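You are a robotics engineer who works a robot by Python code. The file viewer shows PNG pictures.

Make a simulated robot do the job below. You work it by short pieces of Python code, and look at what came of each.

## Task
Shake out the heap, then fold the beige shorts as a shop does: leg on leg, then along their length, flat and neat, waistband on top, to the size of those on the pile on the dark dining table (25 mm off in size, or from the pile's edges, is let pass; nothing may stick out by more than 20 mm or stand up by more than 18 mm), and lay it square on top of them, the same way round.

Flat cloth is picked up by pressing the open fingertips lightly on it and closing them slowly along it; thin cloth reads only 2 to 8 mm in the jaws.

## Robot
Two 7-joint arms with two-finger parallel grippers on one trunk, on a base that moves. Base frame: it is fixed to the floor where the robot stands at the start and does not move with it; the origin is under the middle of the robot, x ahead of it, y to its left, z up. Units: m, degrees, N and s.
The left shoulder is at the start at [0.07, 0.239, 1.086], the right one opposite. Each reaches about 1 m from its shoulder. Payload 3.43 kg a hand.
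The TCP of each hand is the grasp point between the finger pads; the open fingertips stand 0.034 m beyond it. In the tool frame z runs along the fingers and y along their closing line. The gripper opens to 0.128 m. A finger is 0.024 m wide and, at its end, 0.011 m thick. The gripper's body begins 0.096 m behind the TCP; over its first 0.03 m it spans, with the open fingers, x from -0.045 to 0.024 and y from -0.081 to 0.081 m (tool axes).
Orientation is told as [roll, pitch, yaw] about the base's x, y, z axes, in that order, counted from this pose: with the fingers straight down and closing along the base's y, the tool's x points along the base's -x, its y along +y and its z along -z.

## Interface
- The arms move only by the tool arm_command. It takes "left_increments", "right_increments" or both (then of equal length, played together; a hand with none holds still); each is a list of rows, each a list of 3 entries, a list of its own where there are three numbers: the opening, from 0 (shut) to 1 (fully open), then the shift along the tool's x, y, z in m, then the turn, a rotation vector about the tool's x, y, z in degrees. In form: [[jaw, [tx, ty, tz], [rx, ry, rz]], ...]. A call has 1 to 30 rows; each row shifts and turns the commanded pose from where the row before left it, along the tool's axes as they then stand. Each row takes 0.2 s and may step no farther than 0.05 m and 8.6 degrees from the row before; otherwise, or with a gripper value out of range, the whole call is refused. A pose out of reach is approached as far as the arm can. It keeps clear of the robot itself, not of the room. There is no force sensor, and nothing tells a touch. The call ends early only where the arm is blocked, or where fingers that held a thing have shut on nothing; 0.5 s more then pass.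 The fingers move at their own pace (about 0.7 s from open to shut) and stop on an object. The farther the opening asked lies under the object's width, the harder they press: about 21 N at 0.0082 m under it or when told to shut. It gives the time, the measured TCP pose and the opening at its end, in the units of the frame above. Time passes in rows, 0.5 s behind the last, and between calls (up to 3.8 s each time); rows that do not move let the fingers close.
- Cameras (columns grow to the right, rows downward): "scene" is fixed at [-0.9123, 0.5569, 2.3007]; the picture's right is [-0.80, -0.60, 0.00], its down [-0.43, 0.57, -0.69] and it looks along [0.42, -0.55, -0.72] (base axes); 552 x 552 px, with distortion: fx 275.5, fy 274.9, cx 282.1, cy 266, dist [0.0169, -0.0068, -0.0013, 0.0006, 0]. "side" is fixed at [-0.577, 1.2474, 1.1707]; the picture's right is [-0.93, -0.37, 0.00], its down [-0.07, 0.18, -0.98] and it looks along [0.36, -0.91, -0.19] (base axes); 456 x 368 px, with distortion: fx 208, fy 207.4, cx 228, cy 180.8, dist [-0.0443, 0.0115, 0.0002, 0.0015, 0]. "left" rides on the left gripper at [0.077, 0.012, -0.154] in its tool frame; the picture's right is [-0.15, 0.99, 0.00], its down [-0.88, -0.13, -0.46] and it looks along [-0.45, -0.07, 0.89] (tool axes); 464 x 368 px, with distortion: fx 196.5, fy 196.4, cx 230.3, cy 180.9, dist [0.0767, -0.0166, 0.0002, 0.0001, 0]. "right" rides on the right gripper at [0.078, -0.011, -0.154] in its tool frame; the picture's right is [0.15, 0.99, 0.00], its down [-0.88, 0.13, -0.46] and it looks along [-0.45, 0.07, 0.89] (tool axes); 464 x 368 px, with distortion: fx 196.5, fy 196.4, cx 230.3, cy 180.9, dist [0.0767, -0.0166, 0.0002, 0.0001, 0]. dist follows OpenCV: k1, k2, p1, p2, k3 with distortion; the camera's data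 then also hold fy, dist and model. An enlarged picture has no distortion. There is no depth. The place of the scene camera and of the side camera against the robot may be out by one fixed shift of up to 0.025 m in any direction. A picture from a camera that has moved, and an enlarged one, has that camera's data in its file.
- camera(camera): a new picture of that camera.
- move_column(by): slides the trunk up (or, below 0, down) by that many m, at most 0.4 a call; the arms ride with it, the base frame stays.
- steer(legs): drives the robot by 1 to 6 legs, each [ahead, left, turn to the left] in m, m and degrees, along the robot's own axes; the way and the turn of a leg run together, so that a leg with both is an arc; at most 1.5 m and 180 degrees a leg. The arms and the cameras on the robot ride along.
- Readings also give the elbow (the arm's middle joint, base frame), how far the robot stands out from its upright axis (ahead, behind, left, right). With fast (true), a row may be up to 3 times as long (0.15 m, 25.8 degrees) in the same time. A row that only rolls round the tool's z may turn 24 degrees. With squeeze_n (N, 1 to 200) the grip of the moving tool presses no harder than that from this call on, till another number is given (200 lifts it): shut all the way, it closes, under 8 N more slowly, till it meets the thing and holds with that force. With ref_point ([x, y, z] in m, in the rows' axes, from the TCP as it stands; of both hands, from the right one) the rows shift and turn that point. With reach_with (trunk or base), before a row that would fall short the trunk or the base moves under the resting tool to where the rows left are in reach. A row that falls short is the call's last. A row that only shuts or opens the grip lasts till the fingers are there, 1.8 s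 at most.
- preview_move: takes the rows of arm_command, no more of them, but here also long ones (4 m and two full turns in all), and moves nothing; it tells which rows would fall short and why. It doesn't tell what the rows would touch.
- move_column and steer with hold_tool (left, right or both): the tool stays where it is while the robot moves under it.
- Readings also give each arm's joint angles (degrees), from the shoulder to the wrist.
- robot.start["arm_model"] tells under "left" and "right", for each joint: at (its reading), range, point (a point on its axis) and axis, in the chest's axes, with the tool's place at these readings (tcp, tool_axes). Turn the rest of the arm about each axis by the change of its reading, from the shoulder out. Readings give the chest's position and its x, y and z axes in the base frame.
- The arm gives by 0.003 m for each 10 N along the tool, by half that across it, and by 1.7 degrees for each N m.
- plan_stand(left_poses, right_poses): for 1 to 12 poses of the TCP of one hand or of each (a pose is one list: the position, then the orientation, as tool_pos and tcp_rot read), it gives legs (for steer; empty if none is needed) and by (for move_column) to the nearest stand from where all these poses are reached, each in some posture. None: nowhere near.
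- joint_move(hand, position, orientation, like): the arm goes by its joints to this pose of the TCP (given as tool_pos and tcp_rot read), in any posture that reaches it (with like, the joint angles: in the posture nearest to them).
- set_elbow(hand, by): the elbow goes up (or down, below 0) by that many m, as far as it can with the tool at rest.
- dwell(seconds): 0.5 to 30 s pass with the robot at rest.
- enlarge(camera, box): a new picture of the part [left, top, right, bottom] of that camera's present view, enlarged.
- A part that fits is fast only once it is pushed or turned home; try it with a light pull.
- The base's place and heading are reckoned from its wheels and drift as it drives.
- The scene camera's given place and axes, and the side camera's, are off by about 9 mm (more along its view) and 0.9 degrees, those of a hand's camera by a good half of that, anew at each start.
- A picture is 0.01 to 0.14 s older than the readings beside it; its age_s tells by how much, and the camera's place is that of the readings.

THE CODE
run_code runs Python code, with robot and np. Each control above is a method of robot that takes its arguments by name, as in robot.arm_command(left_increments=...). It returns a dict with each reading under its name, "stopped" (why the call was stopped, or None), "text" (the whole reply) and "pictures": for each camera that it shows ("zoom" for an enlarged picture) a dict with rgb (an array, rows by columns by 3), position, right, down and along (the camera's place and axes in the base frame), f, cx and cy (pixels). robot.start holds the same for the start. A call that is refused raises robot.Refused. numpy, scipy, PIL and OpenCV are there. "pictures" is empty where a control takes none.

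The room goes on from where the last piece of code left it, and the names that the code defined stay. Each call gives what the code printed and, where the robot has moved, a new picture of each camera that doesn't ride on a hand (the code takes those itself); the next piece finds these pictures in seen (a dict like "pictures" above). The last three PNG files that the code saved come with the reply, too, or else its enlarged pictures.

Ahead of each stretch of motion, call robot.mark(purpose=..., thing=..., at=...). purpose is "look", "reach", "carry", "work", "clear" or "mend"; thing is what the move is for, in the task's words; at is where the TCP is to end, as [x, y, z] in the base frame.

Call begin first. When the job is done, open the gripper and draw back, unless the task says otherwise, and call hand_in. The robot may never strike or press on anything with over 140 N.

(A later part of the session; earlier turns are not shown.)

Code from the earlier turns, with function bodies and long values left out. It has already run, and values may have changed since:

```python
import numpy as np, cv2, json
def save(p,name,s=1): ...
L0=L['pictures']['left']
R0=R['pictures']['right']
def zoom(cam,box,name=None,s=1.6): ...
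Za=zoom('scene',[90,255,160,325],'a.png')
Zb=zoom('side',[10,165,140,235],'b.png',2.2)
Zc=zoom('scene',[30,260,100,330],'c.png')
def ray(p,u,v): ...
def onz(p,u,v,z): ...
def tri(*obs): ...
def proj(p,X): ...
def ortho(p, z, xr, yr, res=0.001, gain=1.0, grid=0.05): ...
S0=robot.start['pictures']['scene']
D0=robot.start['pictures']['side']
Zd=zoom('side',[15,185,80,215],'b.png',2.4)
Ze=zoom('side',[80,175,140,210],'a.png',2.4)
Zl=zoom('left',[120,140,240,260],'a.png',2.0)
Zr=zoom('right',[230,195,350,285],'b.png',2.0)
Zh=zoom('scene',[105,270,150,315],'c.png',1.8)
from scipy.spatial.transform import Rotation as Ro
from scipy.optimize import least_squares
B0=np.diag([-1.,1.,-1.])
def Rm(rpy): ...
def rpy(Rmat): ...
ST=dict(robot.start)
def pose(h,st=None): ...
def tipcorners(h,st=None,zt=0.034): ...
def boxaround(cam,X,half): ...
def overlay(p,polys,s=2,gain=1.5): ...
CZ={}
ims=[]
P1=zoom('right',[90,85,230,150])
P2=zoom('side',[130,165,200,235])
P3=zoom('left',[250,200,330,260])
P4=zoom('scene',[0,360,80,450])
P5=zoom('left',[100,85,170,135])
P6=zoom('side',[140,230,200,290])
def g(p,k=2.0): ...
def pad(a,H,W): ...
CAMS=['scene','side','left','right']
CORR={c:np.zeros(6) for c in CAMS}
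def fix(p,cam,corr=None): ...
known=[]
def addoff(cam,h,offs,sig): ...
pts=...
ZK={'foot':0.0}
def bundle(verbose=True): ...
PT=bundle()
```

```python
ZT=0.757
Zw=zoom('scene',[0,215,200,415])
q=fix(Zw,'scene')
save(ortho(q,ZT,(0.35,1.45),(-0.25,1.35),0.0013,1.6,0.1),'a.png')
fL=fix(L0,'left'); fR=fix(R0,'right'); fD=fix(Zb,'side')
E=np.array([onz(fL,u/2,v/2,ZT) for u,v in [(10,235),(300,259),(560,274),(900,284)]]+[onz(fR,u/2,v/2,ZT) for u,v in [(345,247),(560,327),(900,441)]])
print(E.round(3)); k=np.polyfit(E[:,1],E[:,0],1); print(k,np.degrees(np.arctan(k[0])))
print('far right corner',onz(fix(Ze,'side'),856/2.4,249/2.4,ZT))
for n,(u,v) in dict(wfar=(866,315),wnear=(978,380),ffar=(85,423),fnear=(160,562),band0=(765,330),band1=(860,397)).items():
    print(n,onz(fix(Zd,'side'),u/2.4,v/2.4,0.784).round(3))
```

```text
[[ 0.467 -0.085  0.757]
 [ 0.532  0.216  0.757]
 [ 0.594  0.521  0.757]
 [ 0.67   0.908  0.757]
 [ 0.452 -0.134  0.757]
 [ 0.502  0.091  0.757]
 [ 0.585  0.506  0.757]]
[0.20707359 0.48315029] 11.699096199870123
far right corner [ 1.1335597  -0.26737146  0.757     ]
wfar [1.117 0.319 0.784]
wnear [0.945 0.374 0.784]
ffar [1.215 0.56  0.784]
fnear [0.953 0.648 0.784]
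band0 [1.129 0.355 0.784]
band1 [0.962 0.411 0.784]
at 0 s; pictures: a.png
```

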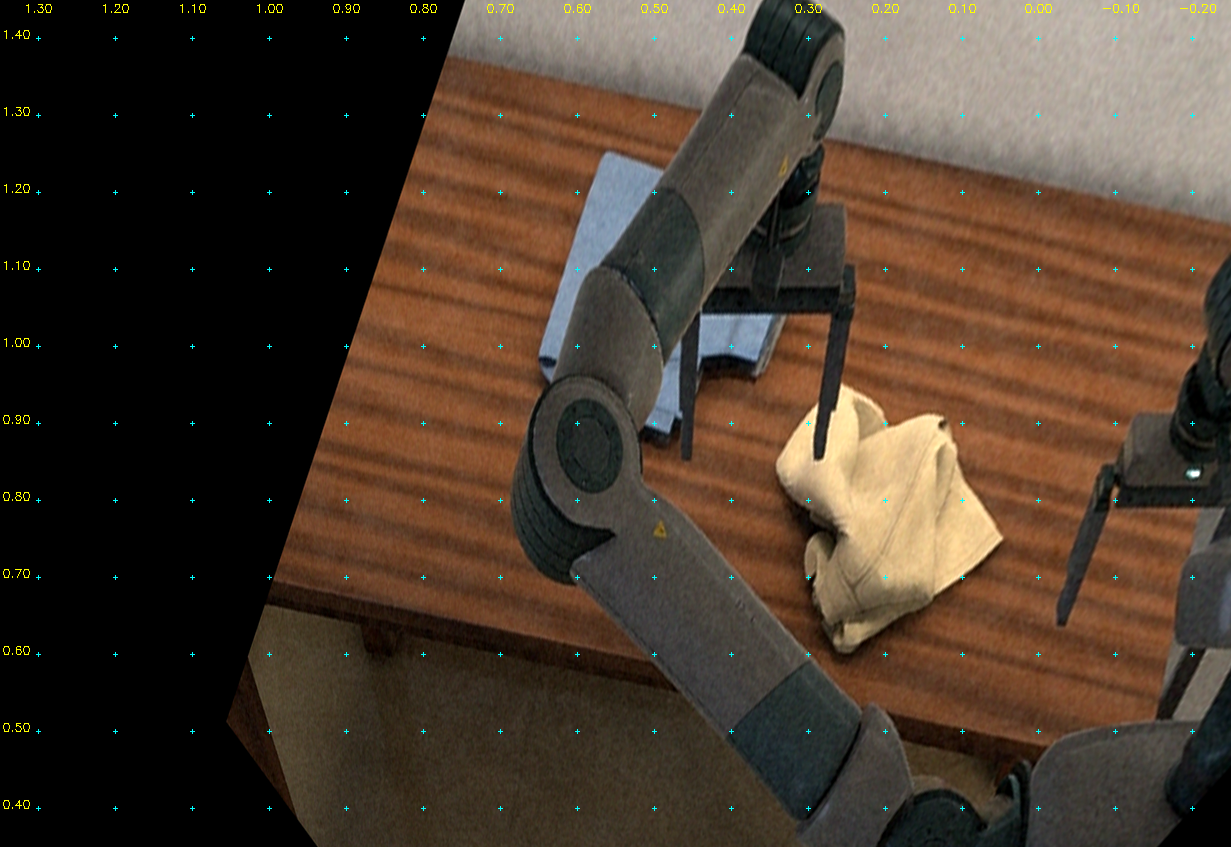

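```python
fZh,fZe,fZl,fZa,fZr=fix(Zh,'scene'),fix(Ze,'side'),fix(Zl,'left'),fix(Za,'scene'),fix(Zr,'right')
print('crease',tri((fZh,310/1.8,513/1.8),(fZe,628/2.4,369/2.4),(fZl,440/2,328/2)),tri((fZh,310/1.8,513/1.8),(fZe,628/2.4,369/2.4)))
print('lobe',tri((fZa,122/1.6,512/1.6),(fZe,135/2.4,572/2.4),(fZl,731/2,533/2)))
print('left waist corner',tri((fZh,128/1.8,576/1.8),(fZe,362/2.4,568/2.4)))
print('knee',tri((fZh,470/1.8,465/1.8),(fZe,742/2.4,392/2.4)))
print('right tip',tri((fZh,760/1.8,420/1.8),(fZe,900/2.4,470/2.4),(fZr,440/2,275/2)))
print('notch',tri((fZh,395/1.8,100/1.8),(fZl,298/2,650/2)))
print('curlL',tri((fZh,262/1.8,700/1.8),(fZe,520/2.4,575/2.4)))
print('bump',tri((fZa,186/1.6,345/1.6),(fZe,275/2.4,395/2.4),(fZl,555/2,672/2)))
TH=np.radians(-11.7); U=np.array([np.cos(TH),np.sin(TH),0]); V=np.array([-np.sin(TH),np.cos(TH),0]); O=np.array([0.452,-0.135,0]); Zv=np.array([0,0,1.])
def T2B(u,v,z): return O+u*U+v*V+z*Zv
def B2T(X): X=np.array(X,float)-O; return np.stack([X@U,X@V,X@Zv],-1)
print('left leg foot',B2T(onz(fix(P4,'scene'),(1185-705)/1.5,716/1.5,0)), 'right foot',B2T(PT['foot']))
a=ortho(fZl,0.81,(0.55,0.92),(0.0,0.42),0.0007,2.0); b=ortho(fZa,0.81,(0.55,0.92),(0.0,0.42),0.0007,1.4)
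save(np.hstack([a,b]),'a.png')
```

```text
crease (array([0.6606, 0.2651, 0.8436]), [0.0012, 0.0026, 0.0024]) (array([0.6569, 0.2659, 0.8449]), [0.0011, 0.0011])
lobe (array([0.8391, 0.3427, 0.7624]), [0.0007, 0.001, 0.0005])
left waist corner (array([0.7738, 0.2983, 0.7597]), [0.0, 0.0])
knee (array([0.6519, 0.2217, 0.827 ]), [0.0024, 0.0024])
right tip (array([0.6537, 0.1434, 0.773 ]), [0.0008, 0.0018, 0.0018])
notch (array([0.8363, 0.1434, 0.81  ]), [0.0012, 0.0012])
curlL (array([0.6825, 0.3014, 0.7686]), [0.0013, 0.0013])
bump (array([0.8649, 0.2614, 0.8141]), [0.0027, 0.001, 0.0035])
left leg foot [0.03649524 1.324951   0.        ] right foot [2.35028252e-02 7.97070579e-02 1.12230853e-05]
at 0 s; pictures: a.png
```

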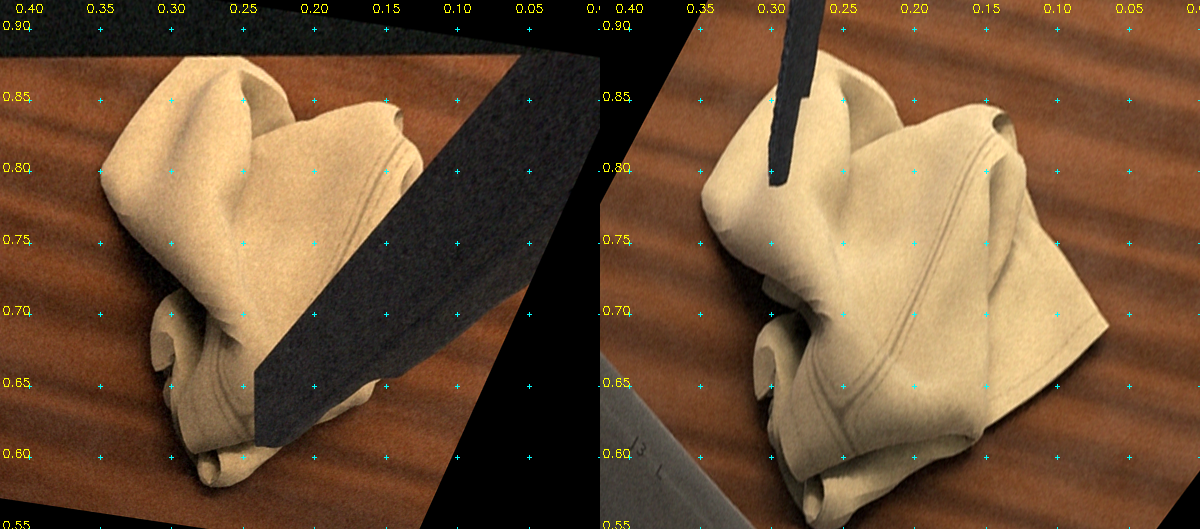

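```python
from scipy.interpolate import PchipInterpolator
from scipy.spatial.transform import Slerp
AM=robot.start['arm_model']
def fk(h,q):
    m=AM[h]; Rr=np.eye(3); t=np.zeros(3); P=[]
    for i in range(7):
        a=np.array(m['axis'][i]); a=a/np.linalg.norm(a); p=np.array(m['point'][i]); P.append(Rr@p+t)
        Ri=Ro.from_rotvec(a*np.radians(q[i]-m['at'][i])).as_matrix()
        t=Rr@(p-Ri@p)+t; Rr=Rr@Ri
    return Rr@np.array(m['tcp'])+t, Rr@np.array(m['tool_axes']).T, np.array(P)
def ik(h,p,Rt,q0,chest=None,ez=None):
    c,Rc=chest if chest is not None else (np.array(ST['chest position']),np.array(ST['chest axes']).T)
    pc=Rc.T@(p-c); Rtc=Rc.T@Rt; rg=np.array(AM[h]['range'],float); q0=np.clip(np.array(q0,float),rg[:,0]+3.1,rg[:,1]-3.1)
    def r(q):
        a,b,P=fk(h,q)
        return np.concatenate([(a-pc)*1000,Ro.from_matrix(b@Rtc.T).as_rotvec()*200,(q-q0)*0.01])
    s=least_squares(r,q0,bounds=(rg[:,0]+3,rg[:,1]-3))
    a,b,P=fk(h,s.x)
    return s.x.round(1),round(float(np.linalg.norm(a-pc)),4),round(float(np.degrees(Ro.from_matrix(b@Rtc.T).magnitude())),1),P@Rc.T+c
def chest_at(u,v,dz=0,head=0):
    return T2B(u,v,1.086+dz),Ro.from_euler('z',TH+np.radians(head)).as_matrix()
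RT=Ro.from_euler('z',TH).as_matrix()
def RTm(yaw=0,fwd=0,left=0):
    # table-frame orientation: yaw about z, then fingers lean toward +U (fwd) and toward +V (left)
    return RT@Ro.from_euler('x',left,degrees=True).as_matrix()@Ro.from_euler('y',-fwd,degrees=True).as_matrix()@Ro.from_euler('z',yaw,degrees=True).as_matrix()@B0
JAW={'left':1.0,'right':1.0}
def upd(r):
    global ST
    ST={**ST,**{k:v for k,v in r.items() if k!='pictures'}}
    return r
def show():
    for h in('left','right'):
        print(h,'uvz',B2T(ST[h+'_tool_pos']).round(4),'xyz',ST[h+'_tool_pos'],ST[h+'_tcp_rot'],'w',ST[h+'_grip_width'],'q',ST[h+'_joint angles'])
    print('t',ST['t'],'base',ST['robot x, y, heading'],'chest',ST['chest position'],'stopped',ST['stopped'])
def plan(W,v=0.2,w=36,n=None,ease=True,start=None):
    # W: hand -> list of (pos,R,jaw); same count for both hands
    hs=list(W); K=len(W[hs[0]]); full={}
    for h in hs:
        p,Rr=(start or {}).get(h) or pose(h); L=[(p,Rr,JAW[h])]
        for a,b,j in W[h]: L.append((L[-1][0] if a is None else np.array(a,float),L[-1][1] if b is None else b,L[-1][2] if j is None else j))
        full[h]=L
    vs=np.broadcast_to(v,K)
    dur=[max(max(np.linalg.norm(full[h][i+1][0]-full[h][i][0])/vs[i],np.degrees(Ro.from_matrix(full[h][i][1].T@full[h][i+1][1]).magnitude())/w,0.05) for h in hs) for i in range(K)]
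    ts=np.concatenate([[0],np.cumsum(dur)])
    N=n or max(1,int(np.ceil(ts[-1]/0.2))+(1 if ease else 0))
    while True:
        s=np.ones(N)
        if ease and N>=4: s[0]=s[-1]=0.45
        tt=np.clip(np.cumsum(s)/s.sum()*ts[-1],0,ts[-1]); rows={}; ok=True; PP={}
        for h in hs:
            P=PchipInterpolator(ts,np.array([a[0] for a in full[h]]))(tt)
            RR=Slerp(ts,Ro.from_matrix([a[1] for a in full[h]]))(tt).as_matrix()
            J=np.interp(tt,ts,[a[2] for a in full[h]])
            p,Rr=full[h][0][:2]; out=[]
            for a,b,j in zip(P,RR,J):
                t=Rr.T@(a-p); r=np.degrees(Ro.from_matrix(Rr.T@b).as_rotvec())
                if np.linalg.norm(t)>0.0495 or np.linalg.norm(r)>8.5: ok=False
                out.append([float(np.clip(j,0,1)),[float(x) for x in t],[float(x) for x in r]]); p,Rr=a,b
            rows[h]=out
        if ok: return rows
        N+=1
def prev(rows):
    n=len(next(iter(rows.values()))); 
    r=robot.preview_move(**{h+'_increments':rows[h][:30] for h in rows}); print(n,'rows;',r['text'][:700]); return r
def play(rows,**kw):
    n=len(next(iter(rows.values()))); k=int(np.ceil(n/30)); m=int(np.ceil(n/k))
    for i in range(0,n,m):
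        r=upd(robot.arm_command(**{h+'_increments':rows[h][i:i+m] for h in rows},**kw))
        for h in rows: JAW[h]=rows[h][i:i+m][-1][0]
        if r['stopped']: print('STOPPED',r['stopped']); break
    return r
def mark(p,thing,at): robot.mark(purpose=p,thing=thing,at=[round(float(x),3) for x in at])
print(fk('left',AM['left']['at'])[1].round(2))
G1=np.array([0.678,0.242,0.834]); print(B2T(G1))
for dz in(0,0.15,0.25):
    ch=chest_at(-0.47,0.38,dz)
    print(dz,ik('right',G1,RTm(12),ST['right_joint angles'],ch)[:3], ik('right',T2B(0.08,0.33,1.25),RTm(12,20),ST['right_joint angles'],ch)[:3],
      ik('left',T2B(0.0,0.40,1.35),RTm(90,20),ST['left_joint angles'],ch)[:3])
```

```text
[[-1.   -0.    0.01]
 [-0.    1.    0.  ]
 [-0.01  0.   -1.  ]]
[0.14485354 0.41499693 0.834     ]
0 (array([  89.2,    9.6,  -91.8,   84.2,  -90.4,   88.2, -117.5]), 0.0, 0.0) (array([ 121.8,   18.1,  -72.2,   90.2,  -77.7,  111.2, -115.8]), 0.0, 0.0) (array([ 167. ,    8.6, -125.1,   82.2,  -31.1,   84.5,  -38.3]), 0.0, 0.0)
0.15 (array([  78.9,    7.8,  -99.7,   78.5,  -98.6,   77.1, -119.4]), 0.0, 0.0) (array([ 110.7,   22.6,  -77.9,  108.7,  -85.2,  101.6, -105.4]), 0.0, 0.0) (array([ 167. ,    8.4, -131.5,  106.8,  -34. ,   60.2,  -30. ]), 0.0, 0.0)
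0.25 (array([  71.6,    4.8, -104.1,   69. , -102.3,   69.5, -123.3]), 0.0, 0.0) (array([ 103.4,   24. ,  -84. ,  116.2,  -93.7,   95.6, -100.4]), 0.0, 0.0) (array([ 167. ,    0.9, -139.9,  118.3,  -33.2,   40.9,  -28.7]), 0.0, 0.0)
at 0 s; pictures: none, as the robot has not moved
```

```python
mark('reach','beige shorts',T2B(-0.03,0.36,0.995))
upd(robot.steer(legs=[[0.065,0.329,-11.6]])); show()
def cam(c): return fix(robot.camera(camera=c)['pictures'][c],c)
def zm(c,box): return fix(zoom(c,[int(round(b)) for b in box]),c)
def zat(c,X,half):
    base={'scene':S0,'side':D0}.get(c) or robot.camera(camera=c)['pictures'][c]
    uv=proj(fix(base,c),X).mean(0); H,W=base['rgb'].shape[:2]
    hx,hy=half,half*H/W
    x=np.clip(uv[0],hx,W-hx); y=np.clip(uv[1],hy,H-hy)
    return zm(c,[x-hx,y-hy,x+hx,y+hy])
R1=cam('right'); L1=cam('left')
save(g(R1,1.3),'a.png',2); 
Z1=zat('scene',T2B(0.35,0.55,0.78),70); save(g(Z1,1.4),'b.png',1.7)
```

```text
left uvz [0.0934 0.7816 1.0793] xyz [0.702, 0.6114, 1.0793] [-0.2, 0.1, -11.8] w 0.128 q [138.2, 58.1, -120.4, 101.3, -64.5, 97.2, -141.8]
right uvz [0.001  0.3532 0.9952] xyz [0.5246, 0.2107, 0.9952] [-0.2, 0.2, -12.1] w 0.128 q [101.8, 19.7, -78.5, 118.8, -72.6, 98.0, -78.4]
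t 2.6 base [0.0938, 0.3249, -12.0] chest [0.1006, 0.3236, 1.0858] stopped None
at 3 s; pictures: scene, side, a.png, b.png
```

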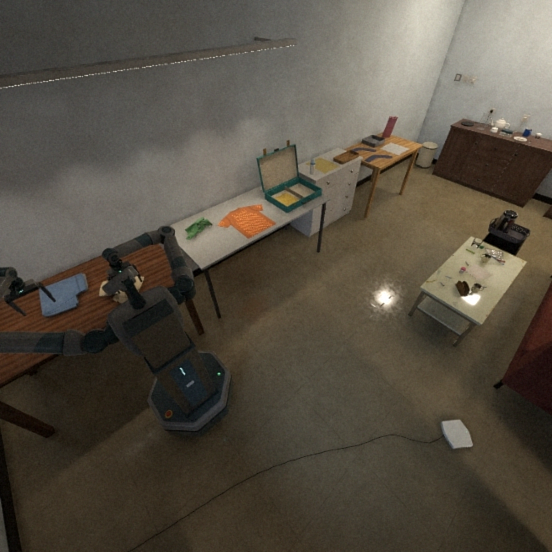

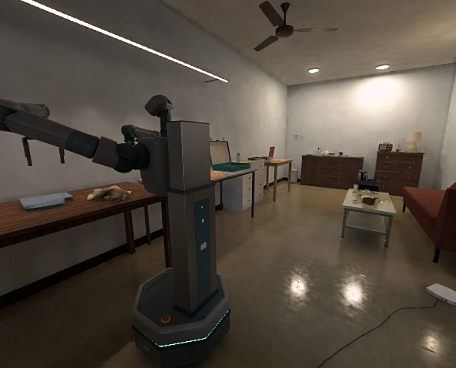

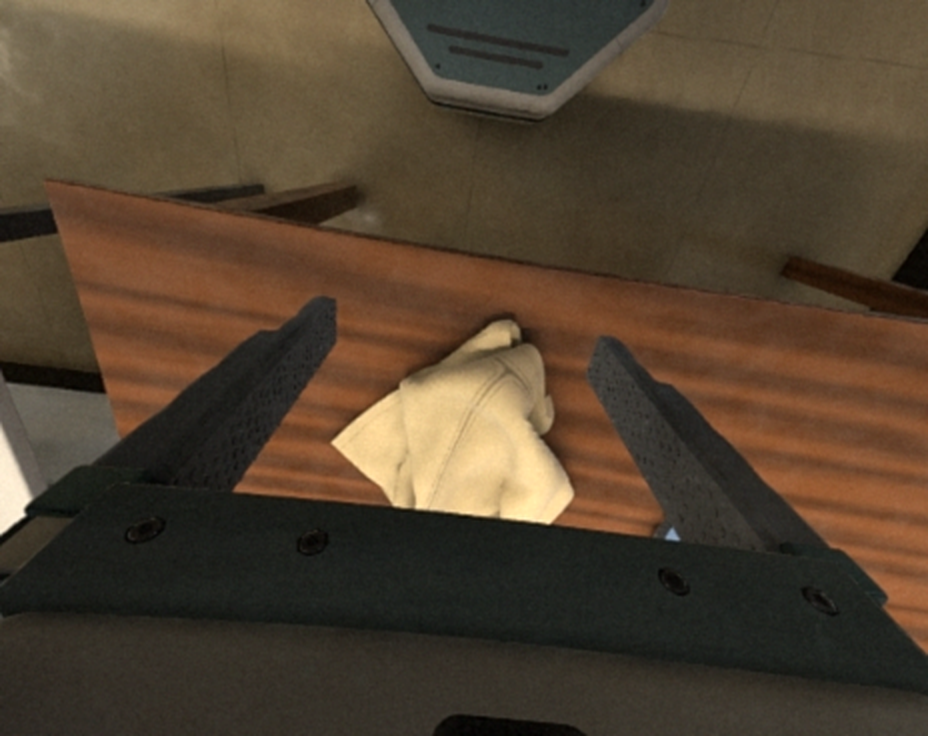

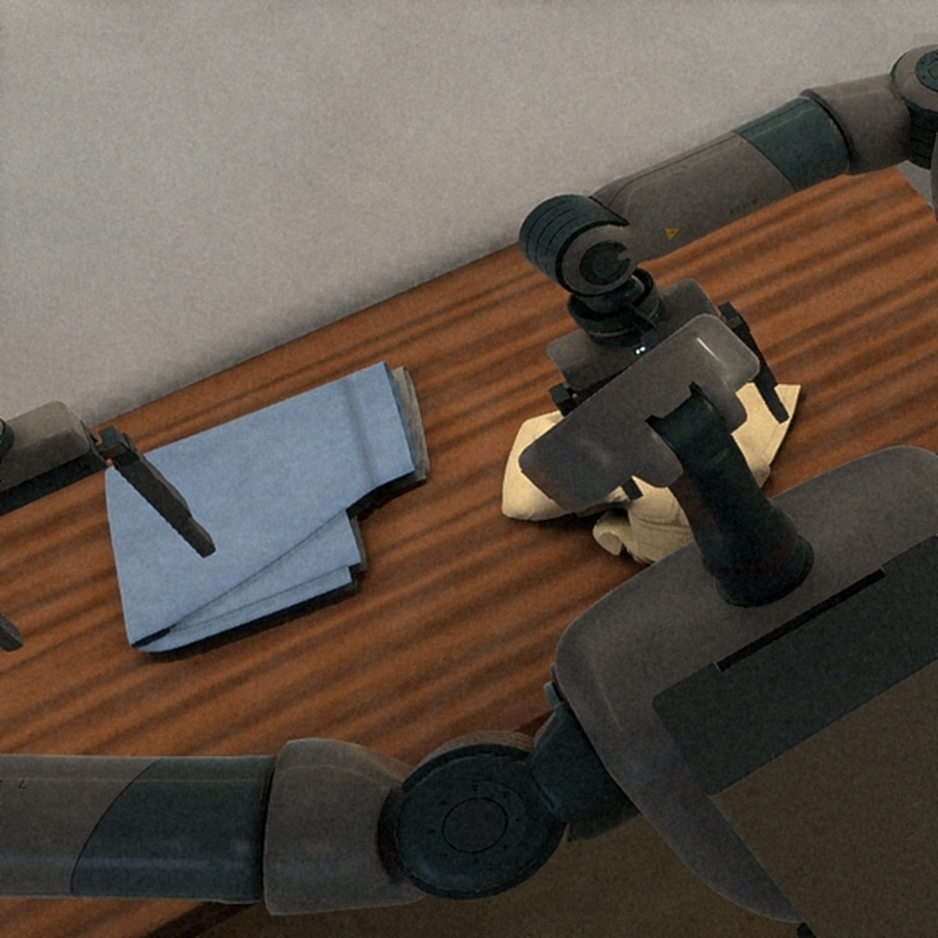

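```python
def orthoT(p,z,ur,vr,res=0.001,gain=1.0,grid=0.05):
    us=np.arange(ur[1],ur[0],-res); vs=np.arange(vr[1],vr[0],-res)
    A,Bv=np.meshgrid(us,vs,indexing='ij')
    P=O+A.reshape(-1,1)*U+Bv.reshape(-1,1)*V+z*Zv
    uv=proj(p,P).astype(np.float32)
    back=((P-p['position'])@p['along'])<0.02; uv[back]=-10
    im=cv2.remap(p['rgb'],uv[:,0].reshape(A.shape),uv[:,1].reshape(A.shape),cv2.INTER_CUBIC)
    im=np.clip(im.astype(float)*gain,0,255).astype(np.uint8).copy()
    if grid:
        for x in np.arange(np.ceil(ur[0]/grid)*grid,ur[1],grid):
            r=int(round((ur[1]-x)/res))
            for y in np.arange(np.ceil(vr[0]/grid)*grid,vr[1],grid):
                c=int(round((vr[1]-y)/res)); cv2.drawMarker(im,(c,r),(0,255,255),cv2.MARKER_CROSS,5,1)
            cv2.putText(im,'%.2f'%x,(2,r),cv2.FONT_HERSHEY_SIMPLEX,0.4,(255,255,0),1)
        for y in np.arange(np.ceil(vr[0]/grid)*grid,vr[1],grid):
            c=int(round((vr[1]-y)/res)); cv2.putText(im,'%.2f'%y,(c-14,12),cv2.FONT_HERSHEY_SIMPLEX,0.4,(255,255,0),1)
    return im
ZPraw=zoom('scene',[33,265,93,325]); ZP=fix(ZPraw,'scene')
PILE0=orthoT(ZP,0.783,(0.22,0.68),(0.5,0.95),0.0005,1.6); save(PILE0,'a.png')
save(g(ZP,1.6),'b.png',1.8)
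ZR1raw=zoom('right',[155,150,295,262]); ZR1=fix(ZR1raw,'right')
im=cv2.resize(g(ZR1,1.0),None,fx=2,fy=2,interpolation=cv2.INTER_CUBIC)
for X in [PT['hem'],PT['T'],PT['wfold'],(0.6537,0.1434,0.773),(0.8391,0.3427,0.7624),(0.657,0.266,0.845),(0.678,0.242,0.845)]:
    uv=(proj(ZR1,np.array(X))[0]+0.5)*2-0.5; print(uv.round(1)); cv2.circle(im,tuple(int(a) for a in uv),3,(255,0,0),-1)
save(im,'c.png')
print(B2T(onz(R1,47/2,182/2,ZT)))
```

```text
[ 95.4 484.3]
[675.6 239.4]
[728.3 150.1]
[322.8 276.5]
[890.  646.9]
[734.2 394. ]
[647.8 459.5]
[-0.00408872 -0.00768221  0.757     ]
at 3 s; pictures: a.png, b.png, c.png
```

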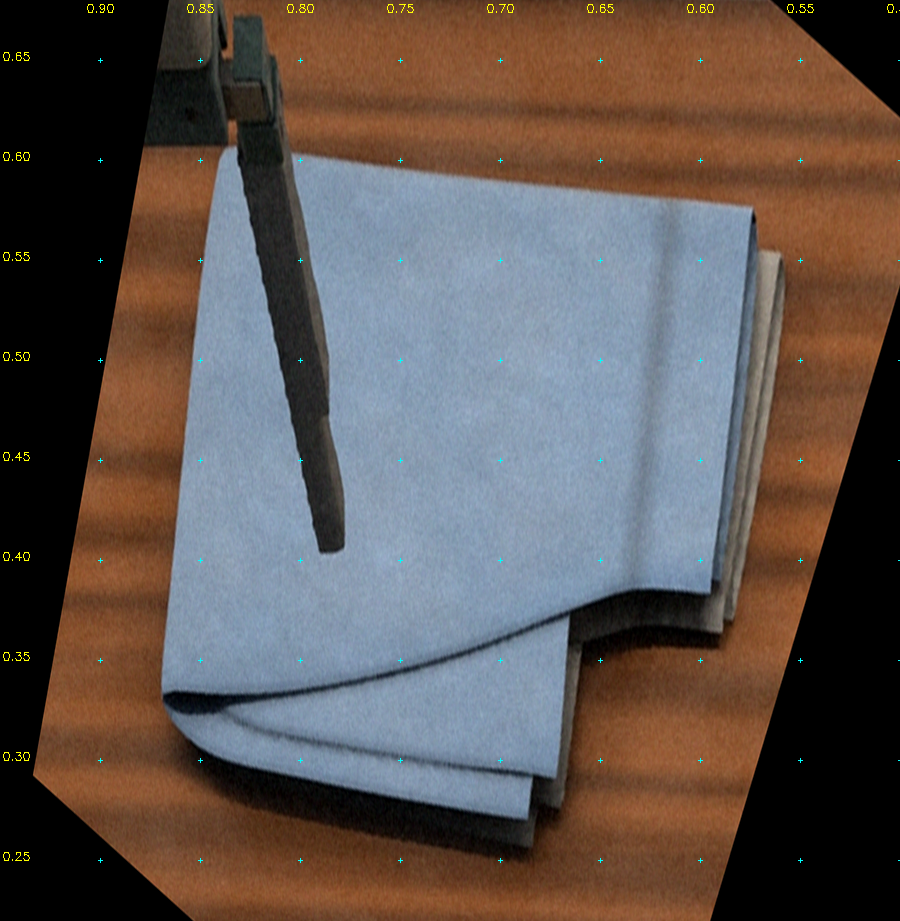

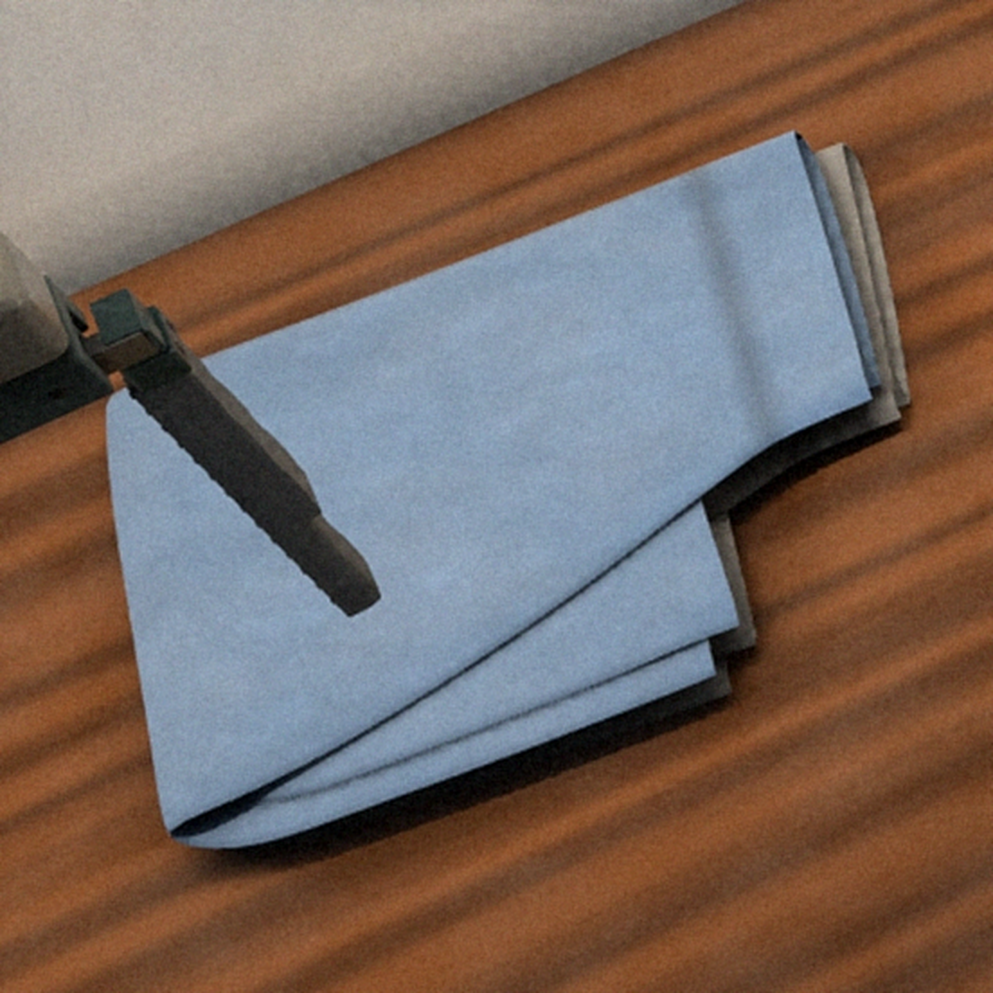

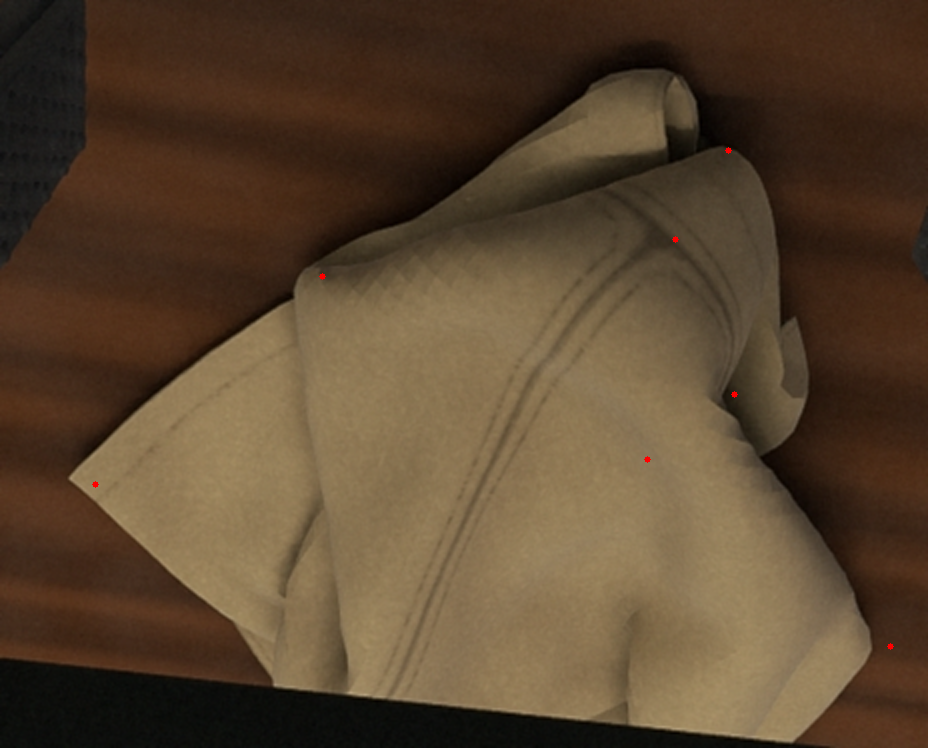

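```python
# drift of the base: true (start) frame -> told frame
DR=np.zeros(3); O0=O.copy(); TH0=TH
_fix0=fix
def setdrift(d):
    global DR,O,U,V,TH,RT
    DR=np.array(d,float); Rz=Ro.from_euler('z',DR[2]).as_matrix()
    O=O0+np.array([DR[0],DR[1],0]); TH=TH0+DR[2]; RT=Ro.from_euler('z',TH).as_matrix(); U=RT[:,0].copy(); V=RT[:,1].copy()
def W2O(X): return (np.array(X,float)-O0)@Ro.from_euler('z',DR[2]).as_matrix().T+O
def fx(p,c):
    q=_fix0(p,c); q['raw']=p; q['cam']=c
    if c in('scene','side'):
        Rz=Ro.from_euler('z',DR[2]).as_matrix(); q['position']=W2O(q['position'])
        for k in('right','down','along'): q[k]=Rz@q[k]
    return q
def cam(c): return fx(robot.camera(camera=c)['pictures'][c],c)
def zm(c,box): return fx(zoom(c,[int(round(b)) for b in box]),c)
def zat(c,X,half):
    base={'scene':S0,'side':D0}.get(c) or robot.camera(camera=c)['pictures'][c]
    uv=proj(fx(base,c),X).mean(0); H,W=base['rgb'].shape[:2]
    hx,hy=half,half*H/W
    x=np.clip(uv[0],hx,W-hx); y=np.clip(uv[1],hy,H-hy)
    return zm(c,[x-hx,y-hy,x+hx,y+hy])
setdrift([-0.002,-0.007,0])
Rg=RTm(8,0,10); tip=W2O([0.678,0.243,0.805]); Pg=tip-0.034*Rg[:,2]
rows=plan({'right':[(Pg-0.08*Rg[:,2],Rg,1.0),(Pg,Rg,1.0)]},v=[0.2,0.12])
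prev(rows)
mark('reach','beige shorts',Pg)
play(rows)
play({'right':[[j,[0,0,0],[0,0,0]] for j in (0.85,0.7,0.55,0.4,0.25,0.1,0.0,0.0)]}); show()
save(g(zat('side',tip,32),1.6),'a.png',2.2); save(g(cam('right'),1.2),'b.png',2)
```

```text
10 rows; every row is in reach
left uvz [0.094  0.7881 1.0798] xyz [0.7019, 0.6107, 1.0798] [-0.2, 0.1, -11.9] w 0.128 q [138.2, 58.1, -120.3, 101.2, -64.5, 97.3, -141.8]
right uvz [0.144  0.4086 0.8398] xyz [0.6739, 0.2289, 0.8398] [9.5, -1.4, -3.9] w 0.0087 q [84.8, 17.5, -84.5, 97.4, -92.9, 84.9, -108.7]
t 9.6 base [0.0938, 0.3249, -12.0] chest [0.1006, 0.323, 1.0851] stopped None
at 10 s; pictures: scene, side, a.png, b.png
```

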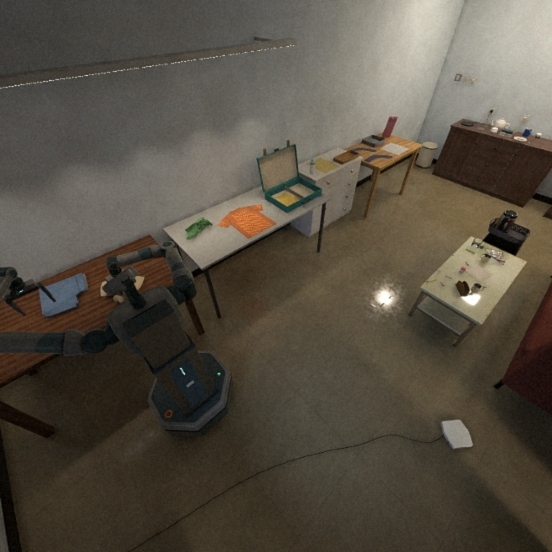

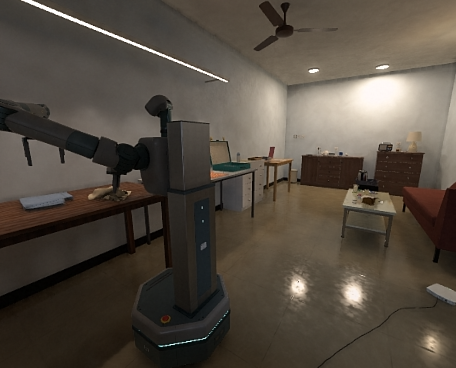

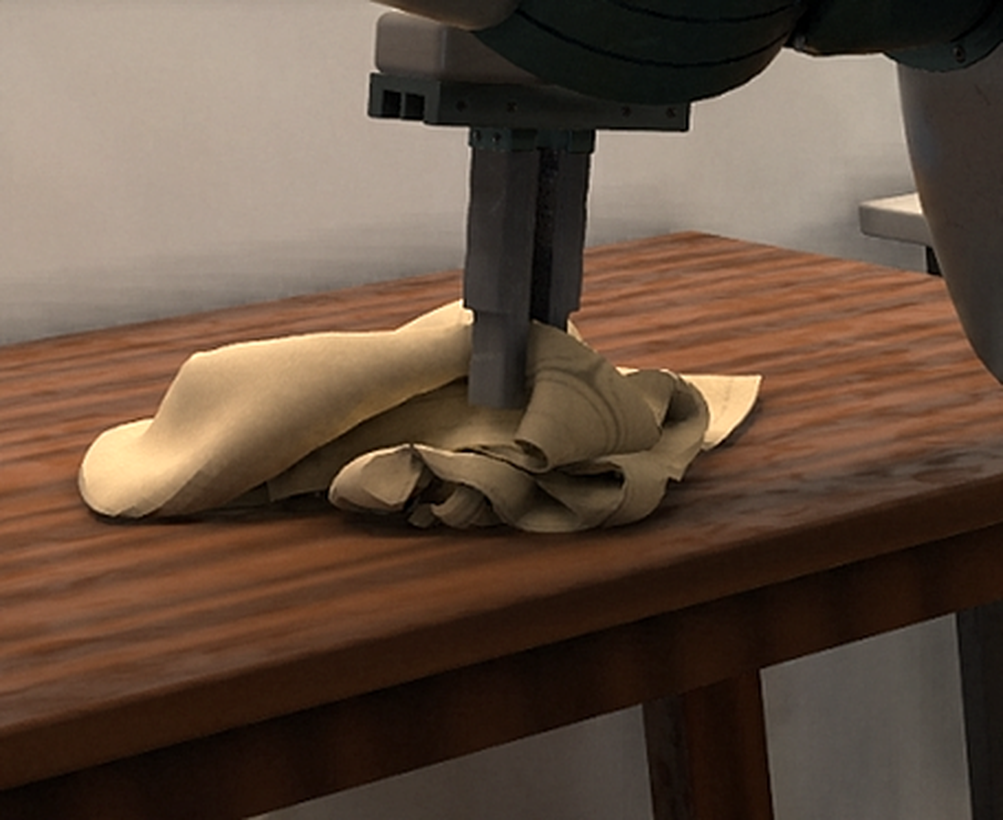

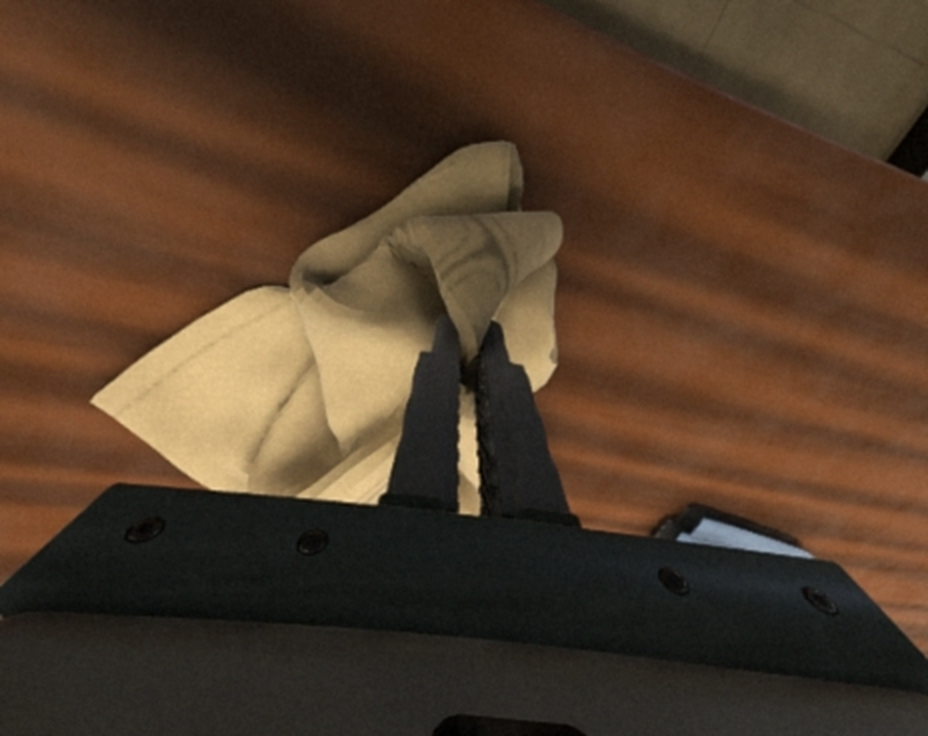

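```python
P=T2B(0.12,0.36,1.12)
rows=plan({'right':[(T2B(0.15,0.40,0.95),None,0),(P,RTm(8,10,10),0)]},v=0.2); prev(rows)
mark('work','beige shorts',P+[0,0,0.2])
play(rows); upd(robot.move_column(by=0.2)); show()
C=T2B(0.12,0.36,1.05)
Sd=zat('side',C,60); Sc=zat('scene',C,45)
save(g(Sd,1.6),'a.png',2.2); save(g(Sc,1.4),'b.png',1.7); save(g(cam('right'),1.2),'c.png',2)
```

```text
9 rows; every row is in reach
left uvz [0.0947 0.7881 1.2792] xyz [0.7025, 0.6105, 1.2792] [-0.2, 0.1, -11.9] w 0.128 q [138.3, 58.1, -120.4, 101.3, -64.4, 97.2, -141.7]
right uvz [0.1205 0.3577 1.3181] xyz [0.6405, 0.1838, 1.3181] [9.1, -11.1, -5.2] w 0.0085 q [107.7, 22.3, -71.6, 100.2, -77.2, 99.2, -105.4]
t 15.2 base [0.0938, 0.3249, -12.0] chest [0.1017, 0.3228, 1.2847] stopped None
at 17 s; pictures: scene, side, a.png, b.png, c.png
```

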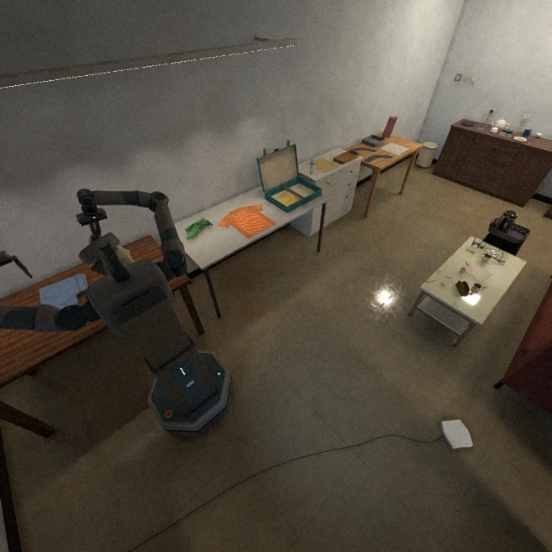

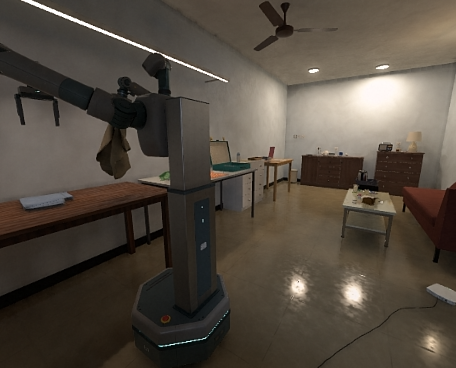

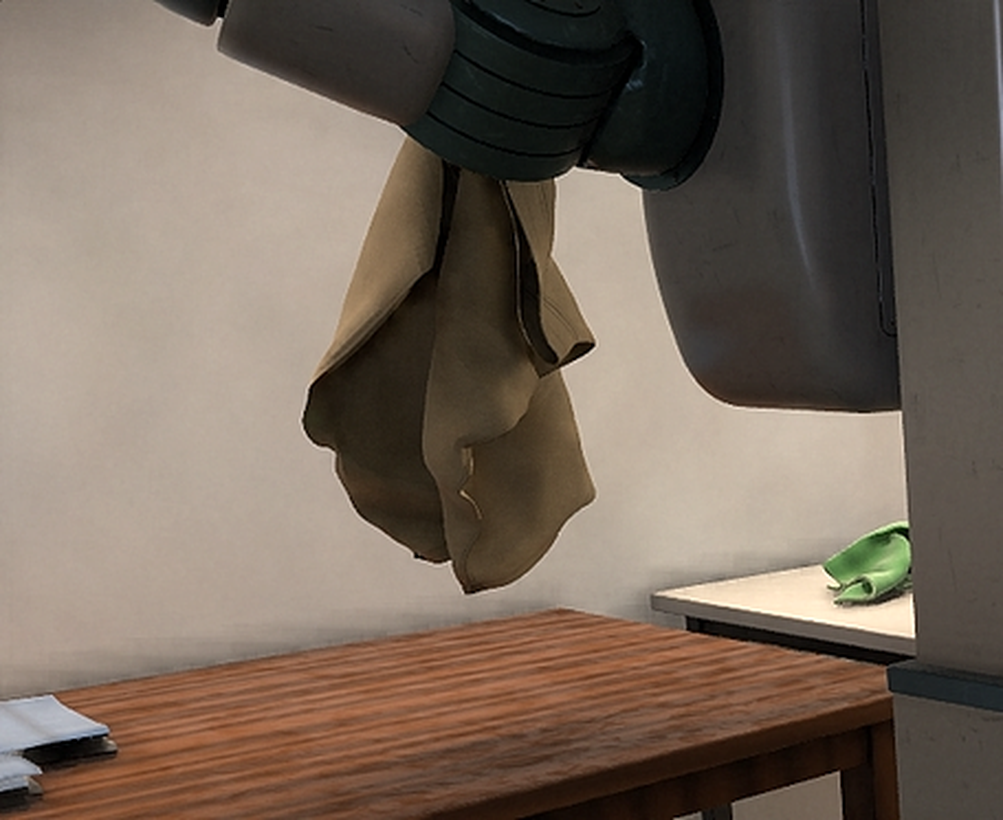

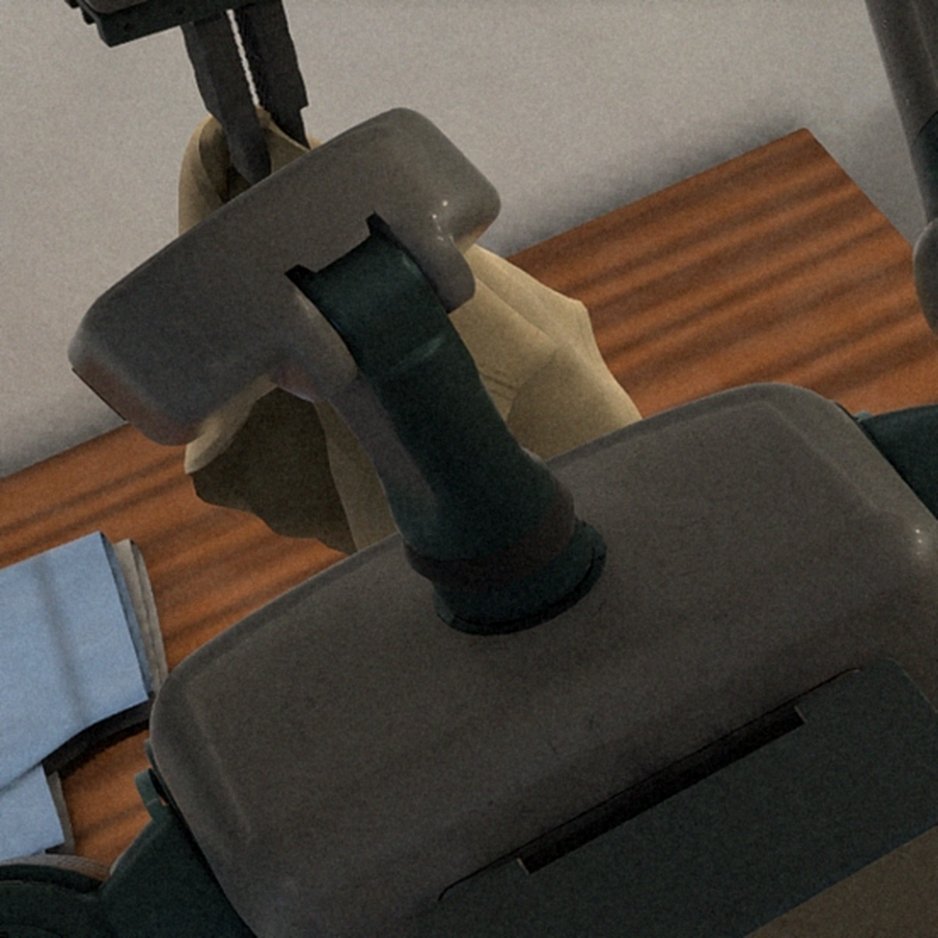

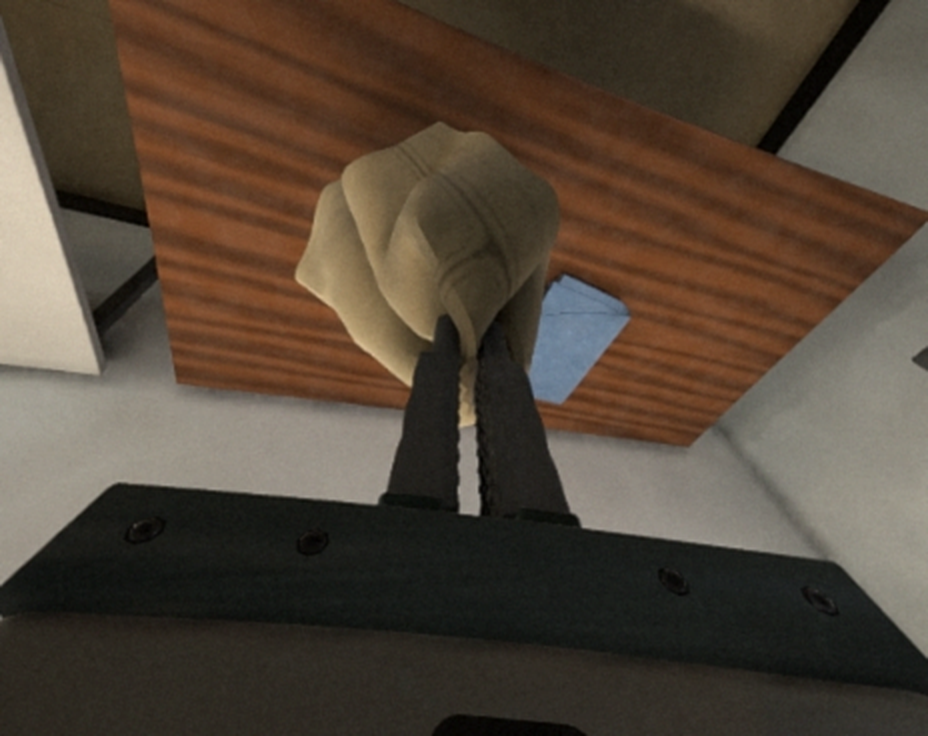

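```python
Sd=zm('side',[92,122,138,160]); save(g(Sd,2.6),'a.png',2.2)
Sd2=zm('side',[92,145,138,183]); save(g(Sd2,2.6),'b.png',2.2)
Rz_=zm('right',[140,50,300,179]); save(g(Rz_,1.5),'c.png',2)
```

```text
at 17 s; pictures: a.png, b.png, c.png
```

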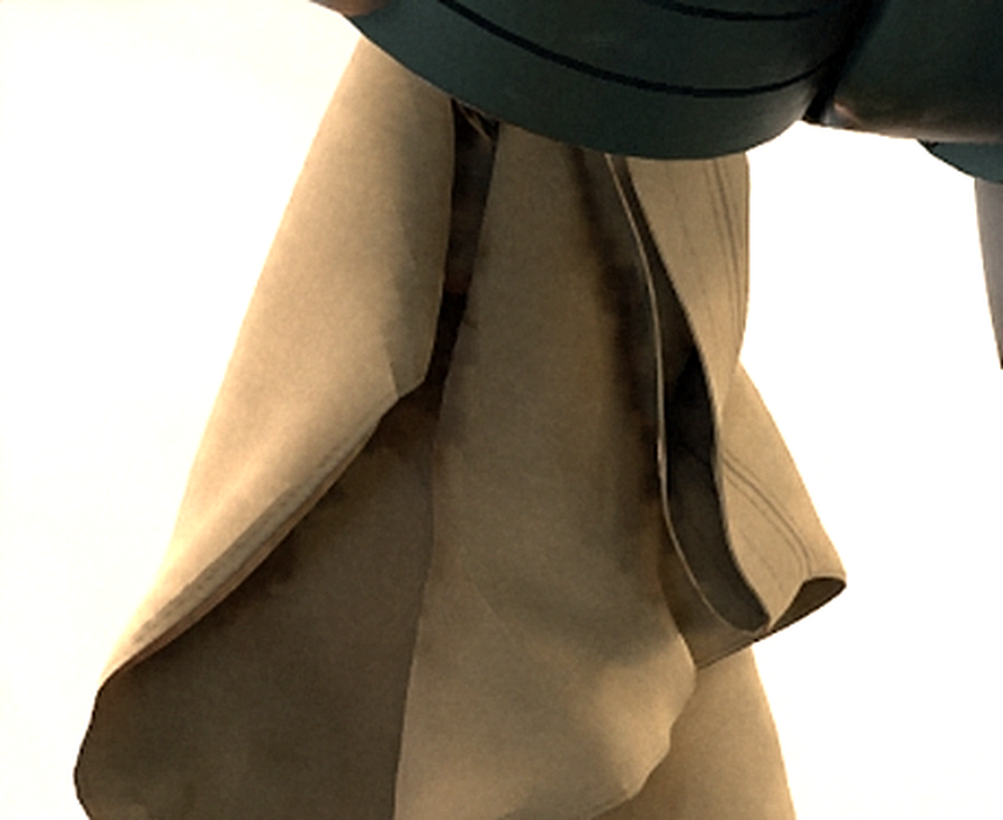

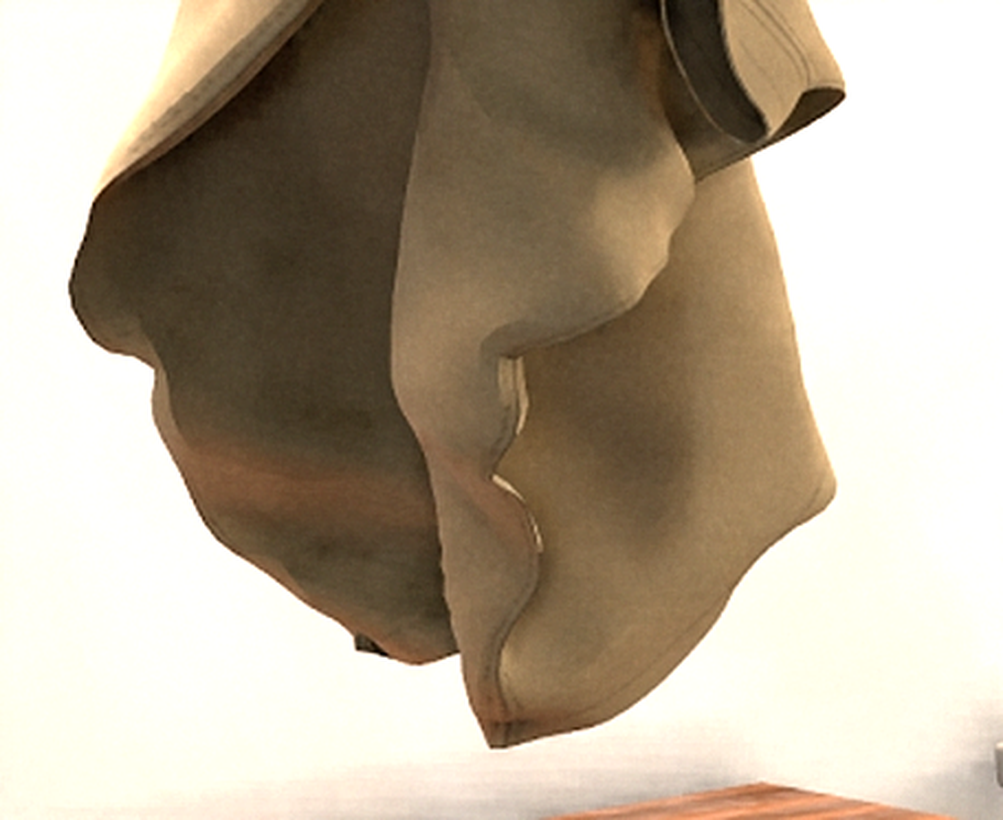

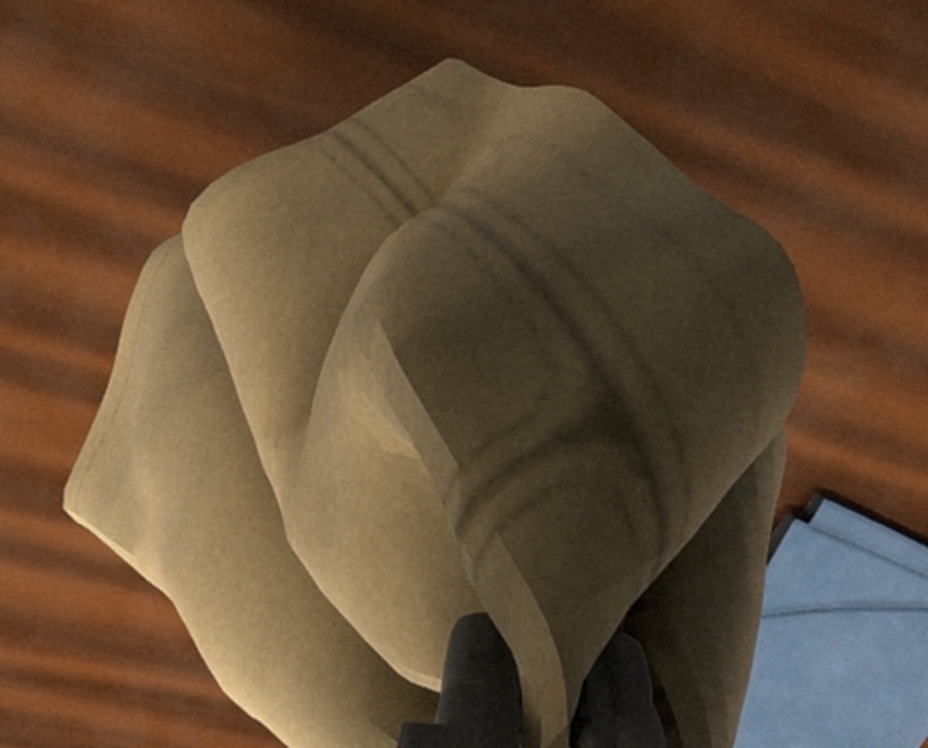

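```python
def t2(*obs):
    X,e=tri(*obs); return B2T(X).round(4),e
k=2.2
print('corner',t2((Sd,765/k,628/k),(Rz_,452/2,58/2)))
print('band seam end',t2((Sd,812/k,577/k),(Rz_,327/2,135/2)))
print('side fold',t2((Sd,845/k,580/k),(Rz_,195/2,200/2)))
print('leg tip',t2((Sd2,833/k,497/k),(Rz_,65/2,505/2)))
# epipolar lines of points on the waist edges into the right camera
def epi(pa,uvs,pb,s,gain=1.5,rng=(0.2,2.5)):
    im=cv2.resize(g(pb,gain),None,fx=s,fy=s,interpolation=cv2.INTER_CUBIC)
    for i,(u,v) in enumerate(uvs):
        o,d=ray(pa,u,v); ts=np.arange(rng[0],rng[1],0.01); P=o+ts[:,None]*d
        ok=((P-pb['position'])@pb['along'])>0.03; P=P[ok]
        uv=(proj(pb,P)+0.5)*s-0.5; col=[(255,0,0),(0,255,0),(0,128,255),(255,255,0),(255,0,255),(0,255,255)][i%6]
        cv2.polylines(im,[np.round(uv).astype(np.int32)],False,col,1)
    return im
save(epi(Sd,[(765/k,628/k),(730/k,555/k),(718/k,420/k),(690/k,300/k),(630/k,170/k),(668/k,520/k)],Rz_,2,rng=(1.3,1.9)),'a.png')
print(B2T(ray(Sd,412/k,390/k)[0]+np.array([1.55,1.6,1.65])[:,None]*ray(Sd,412/k,390/k)[1]))
```

```text
corner (array([0.0609, 0.3498, 1.0961]), [0.0006, 0.0006])
band seam end (array([0.0838, 0.3201, 1.1111]), [0.0007, 0.0007])
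side fold (array([0.1097, 0.291 , 1.1085]), [0.001, 0.001])
leg tip (array([0.2833, 0.2255, 0.952 ]), [0.0182, 0.0182])
[[0.08869847 0.44026773 1.17111729]
 [0.13324033 0.41755172 1.1711933 ]
 [0.1777822  0.39483572 1.17126932]]
at 17 s; pictures: a.png
```

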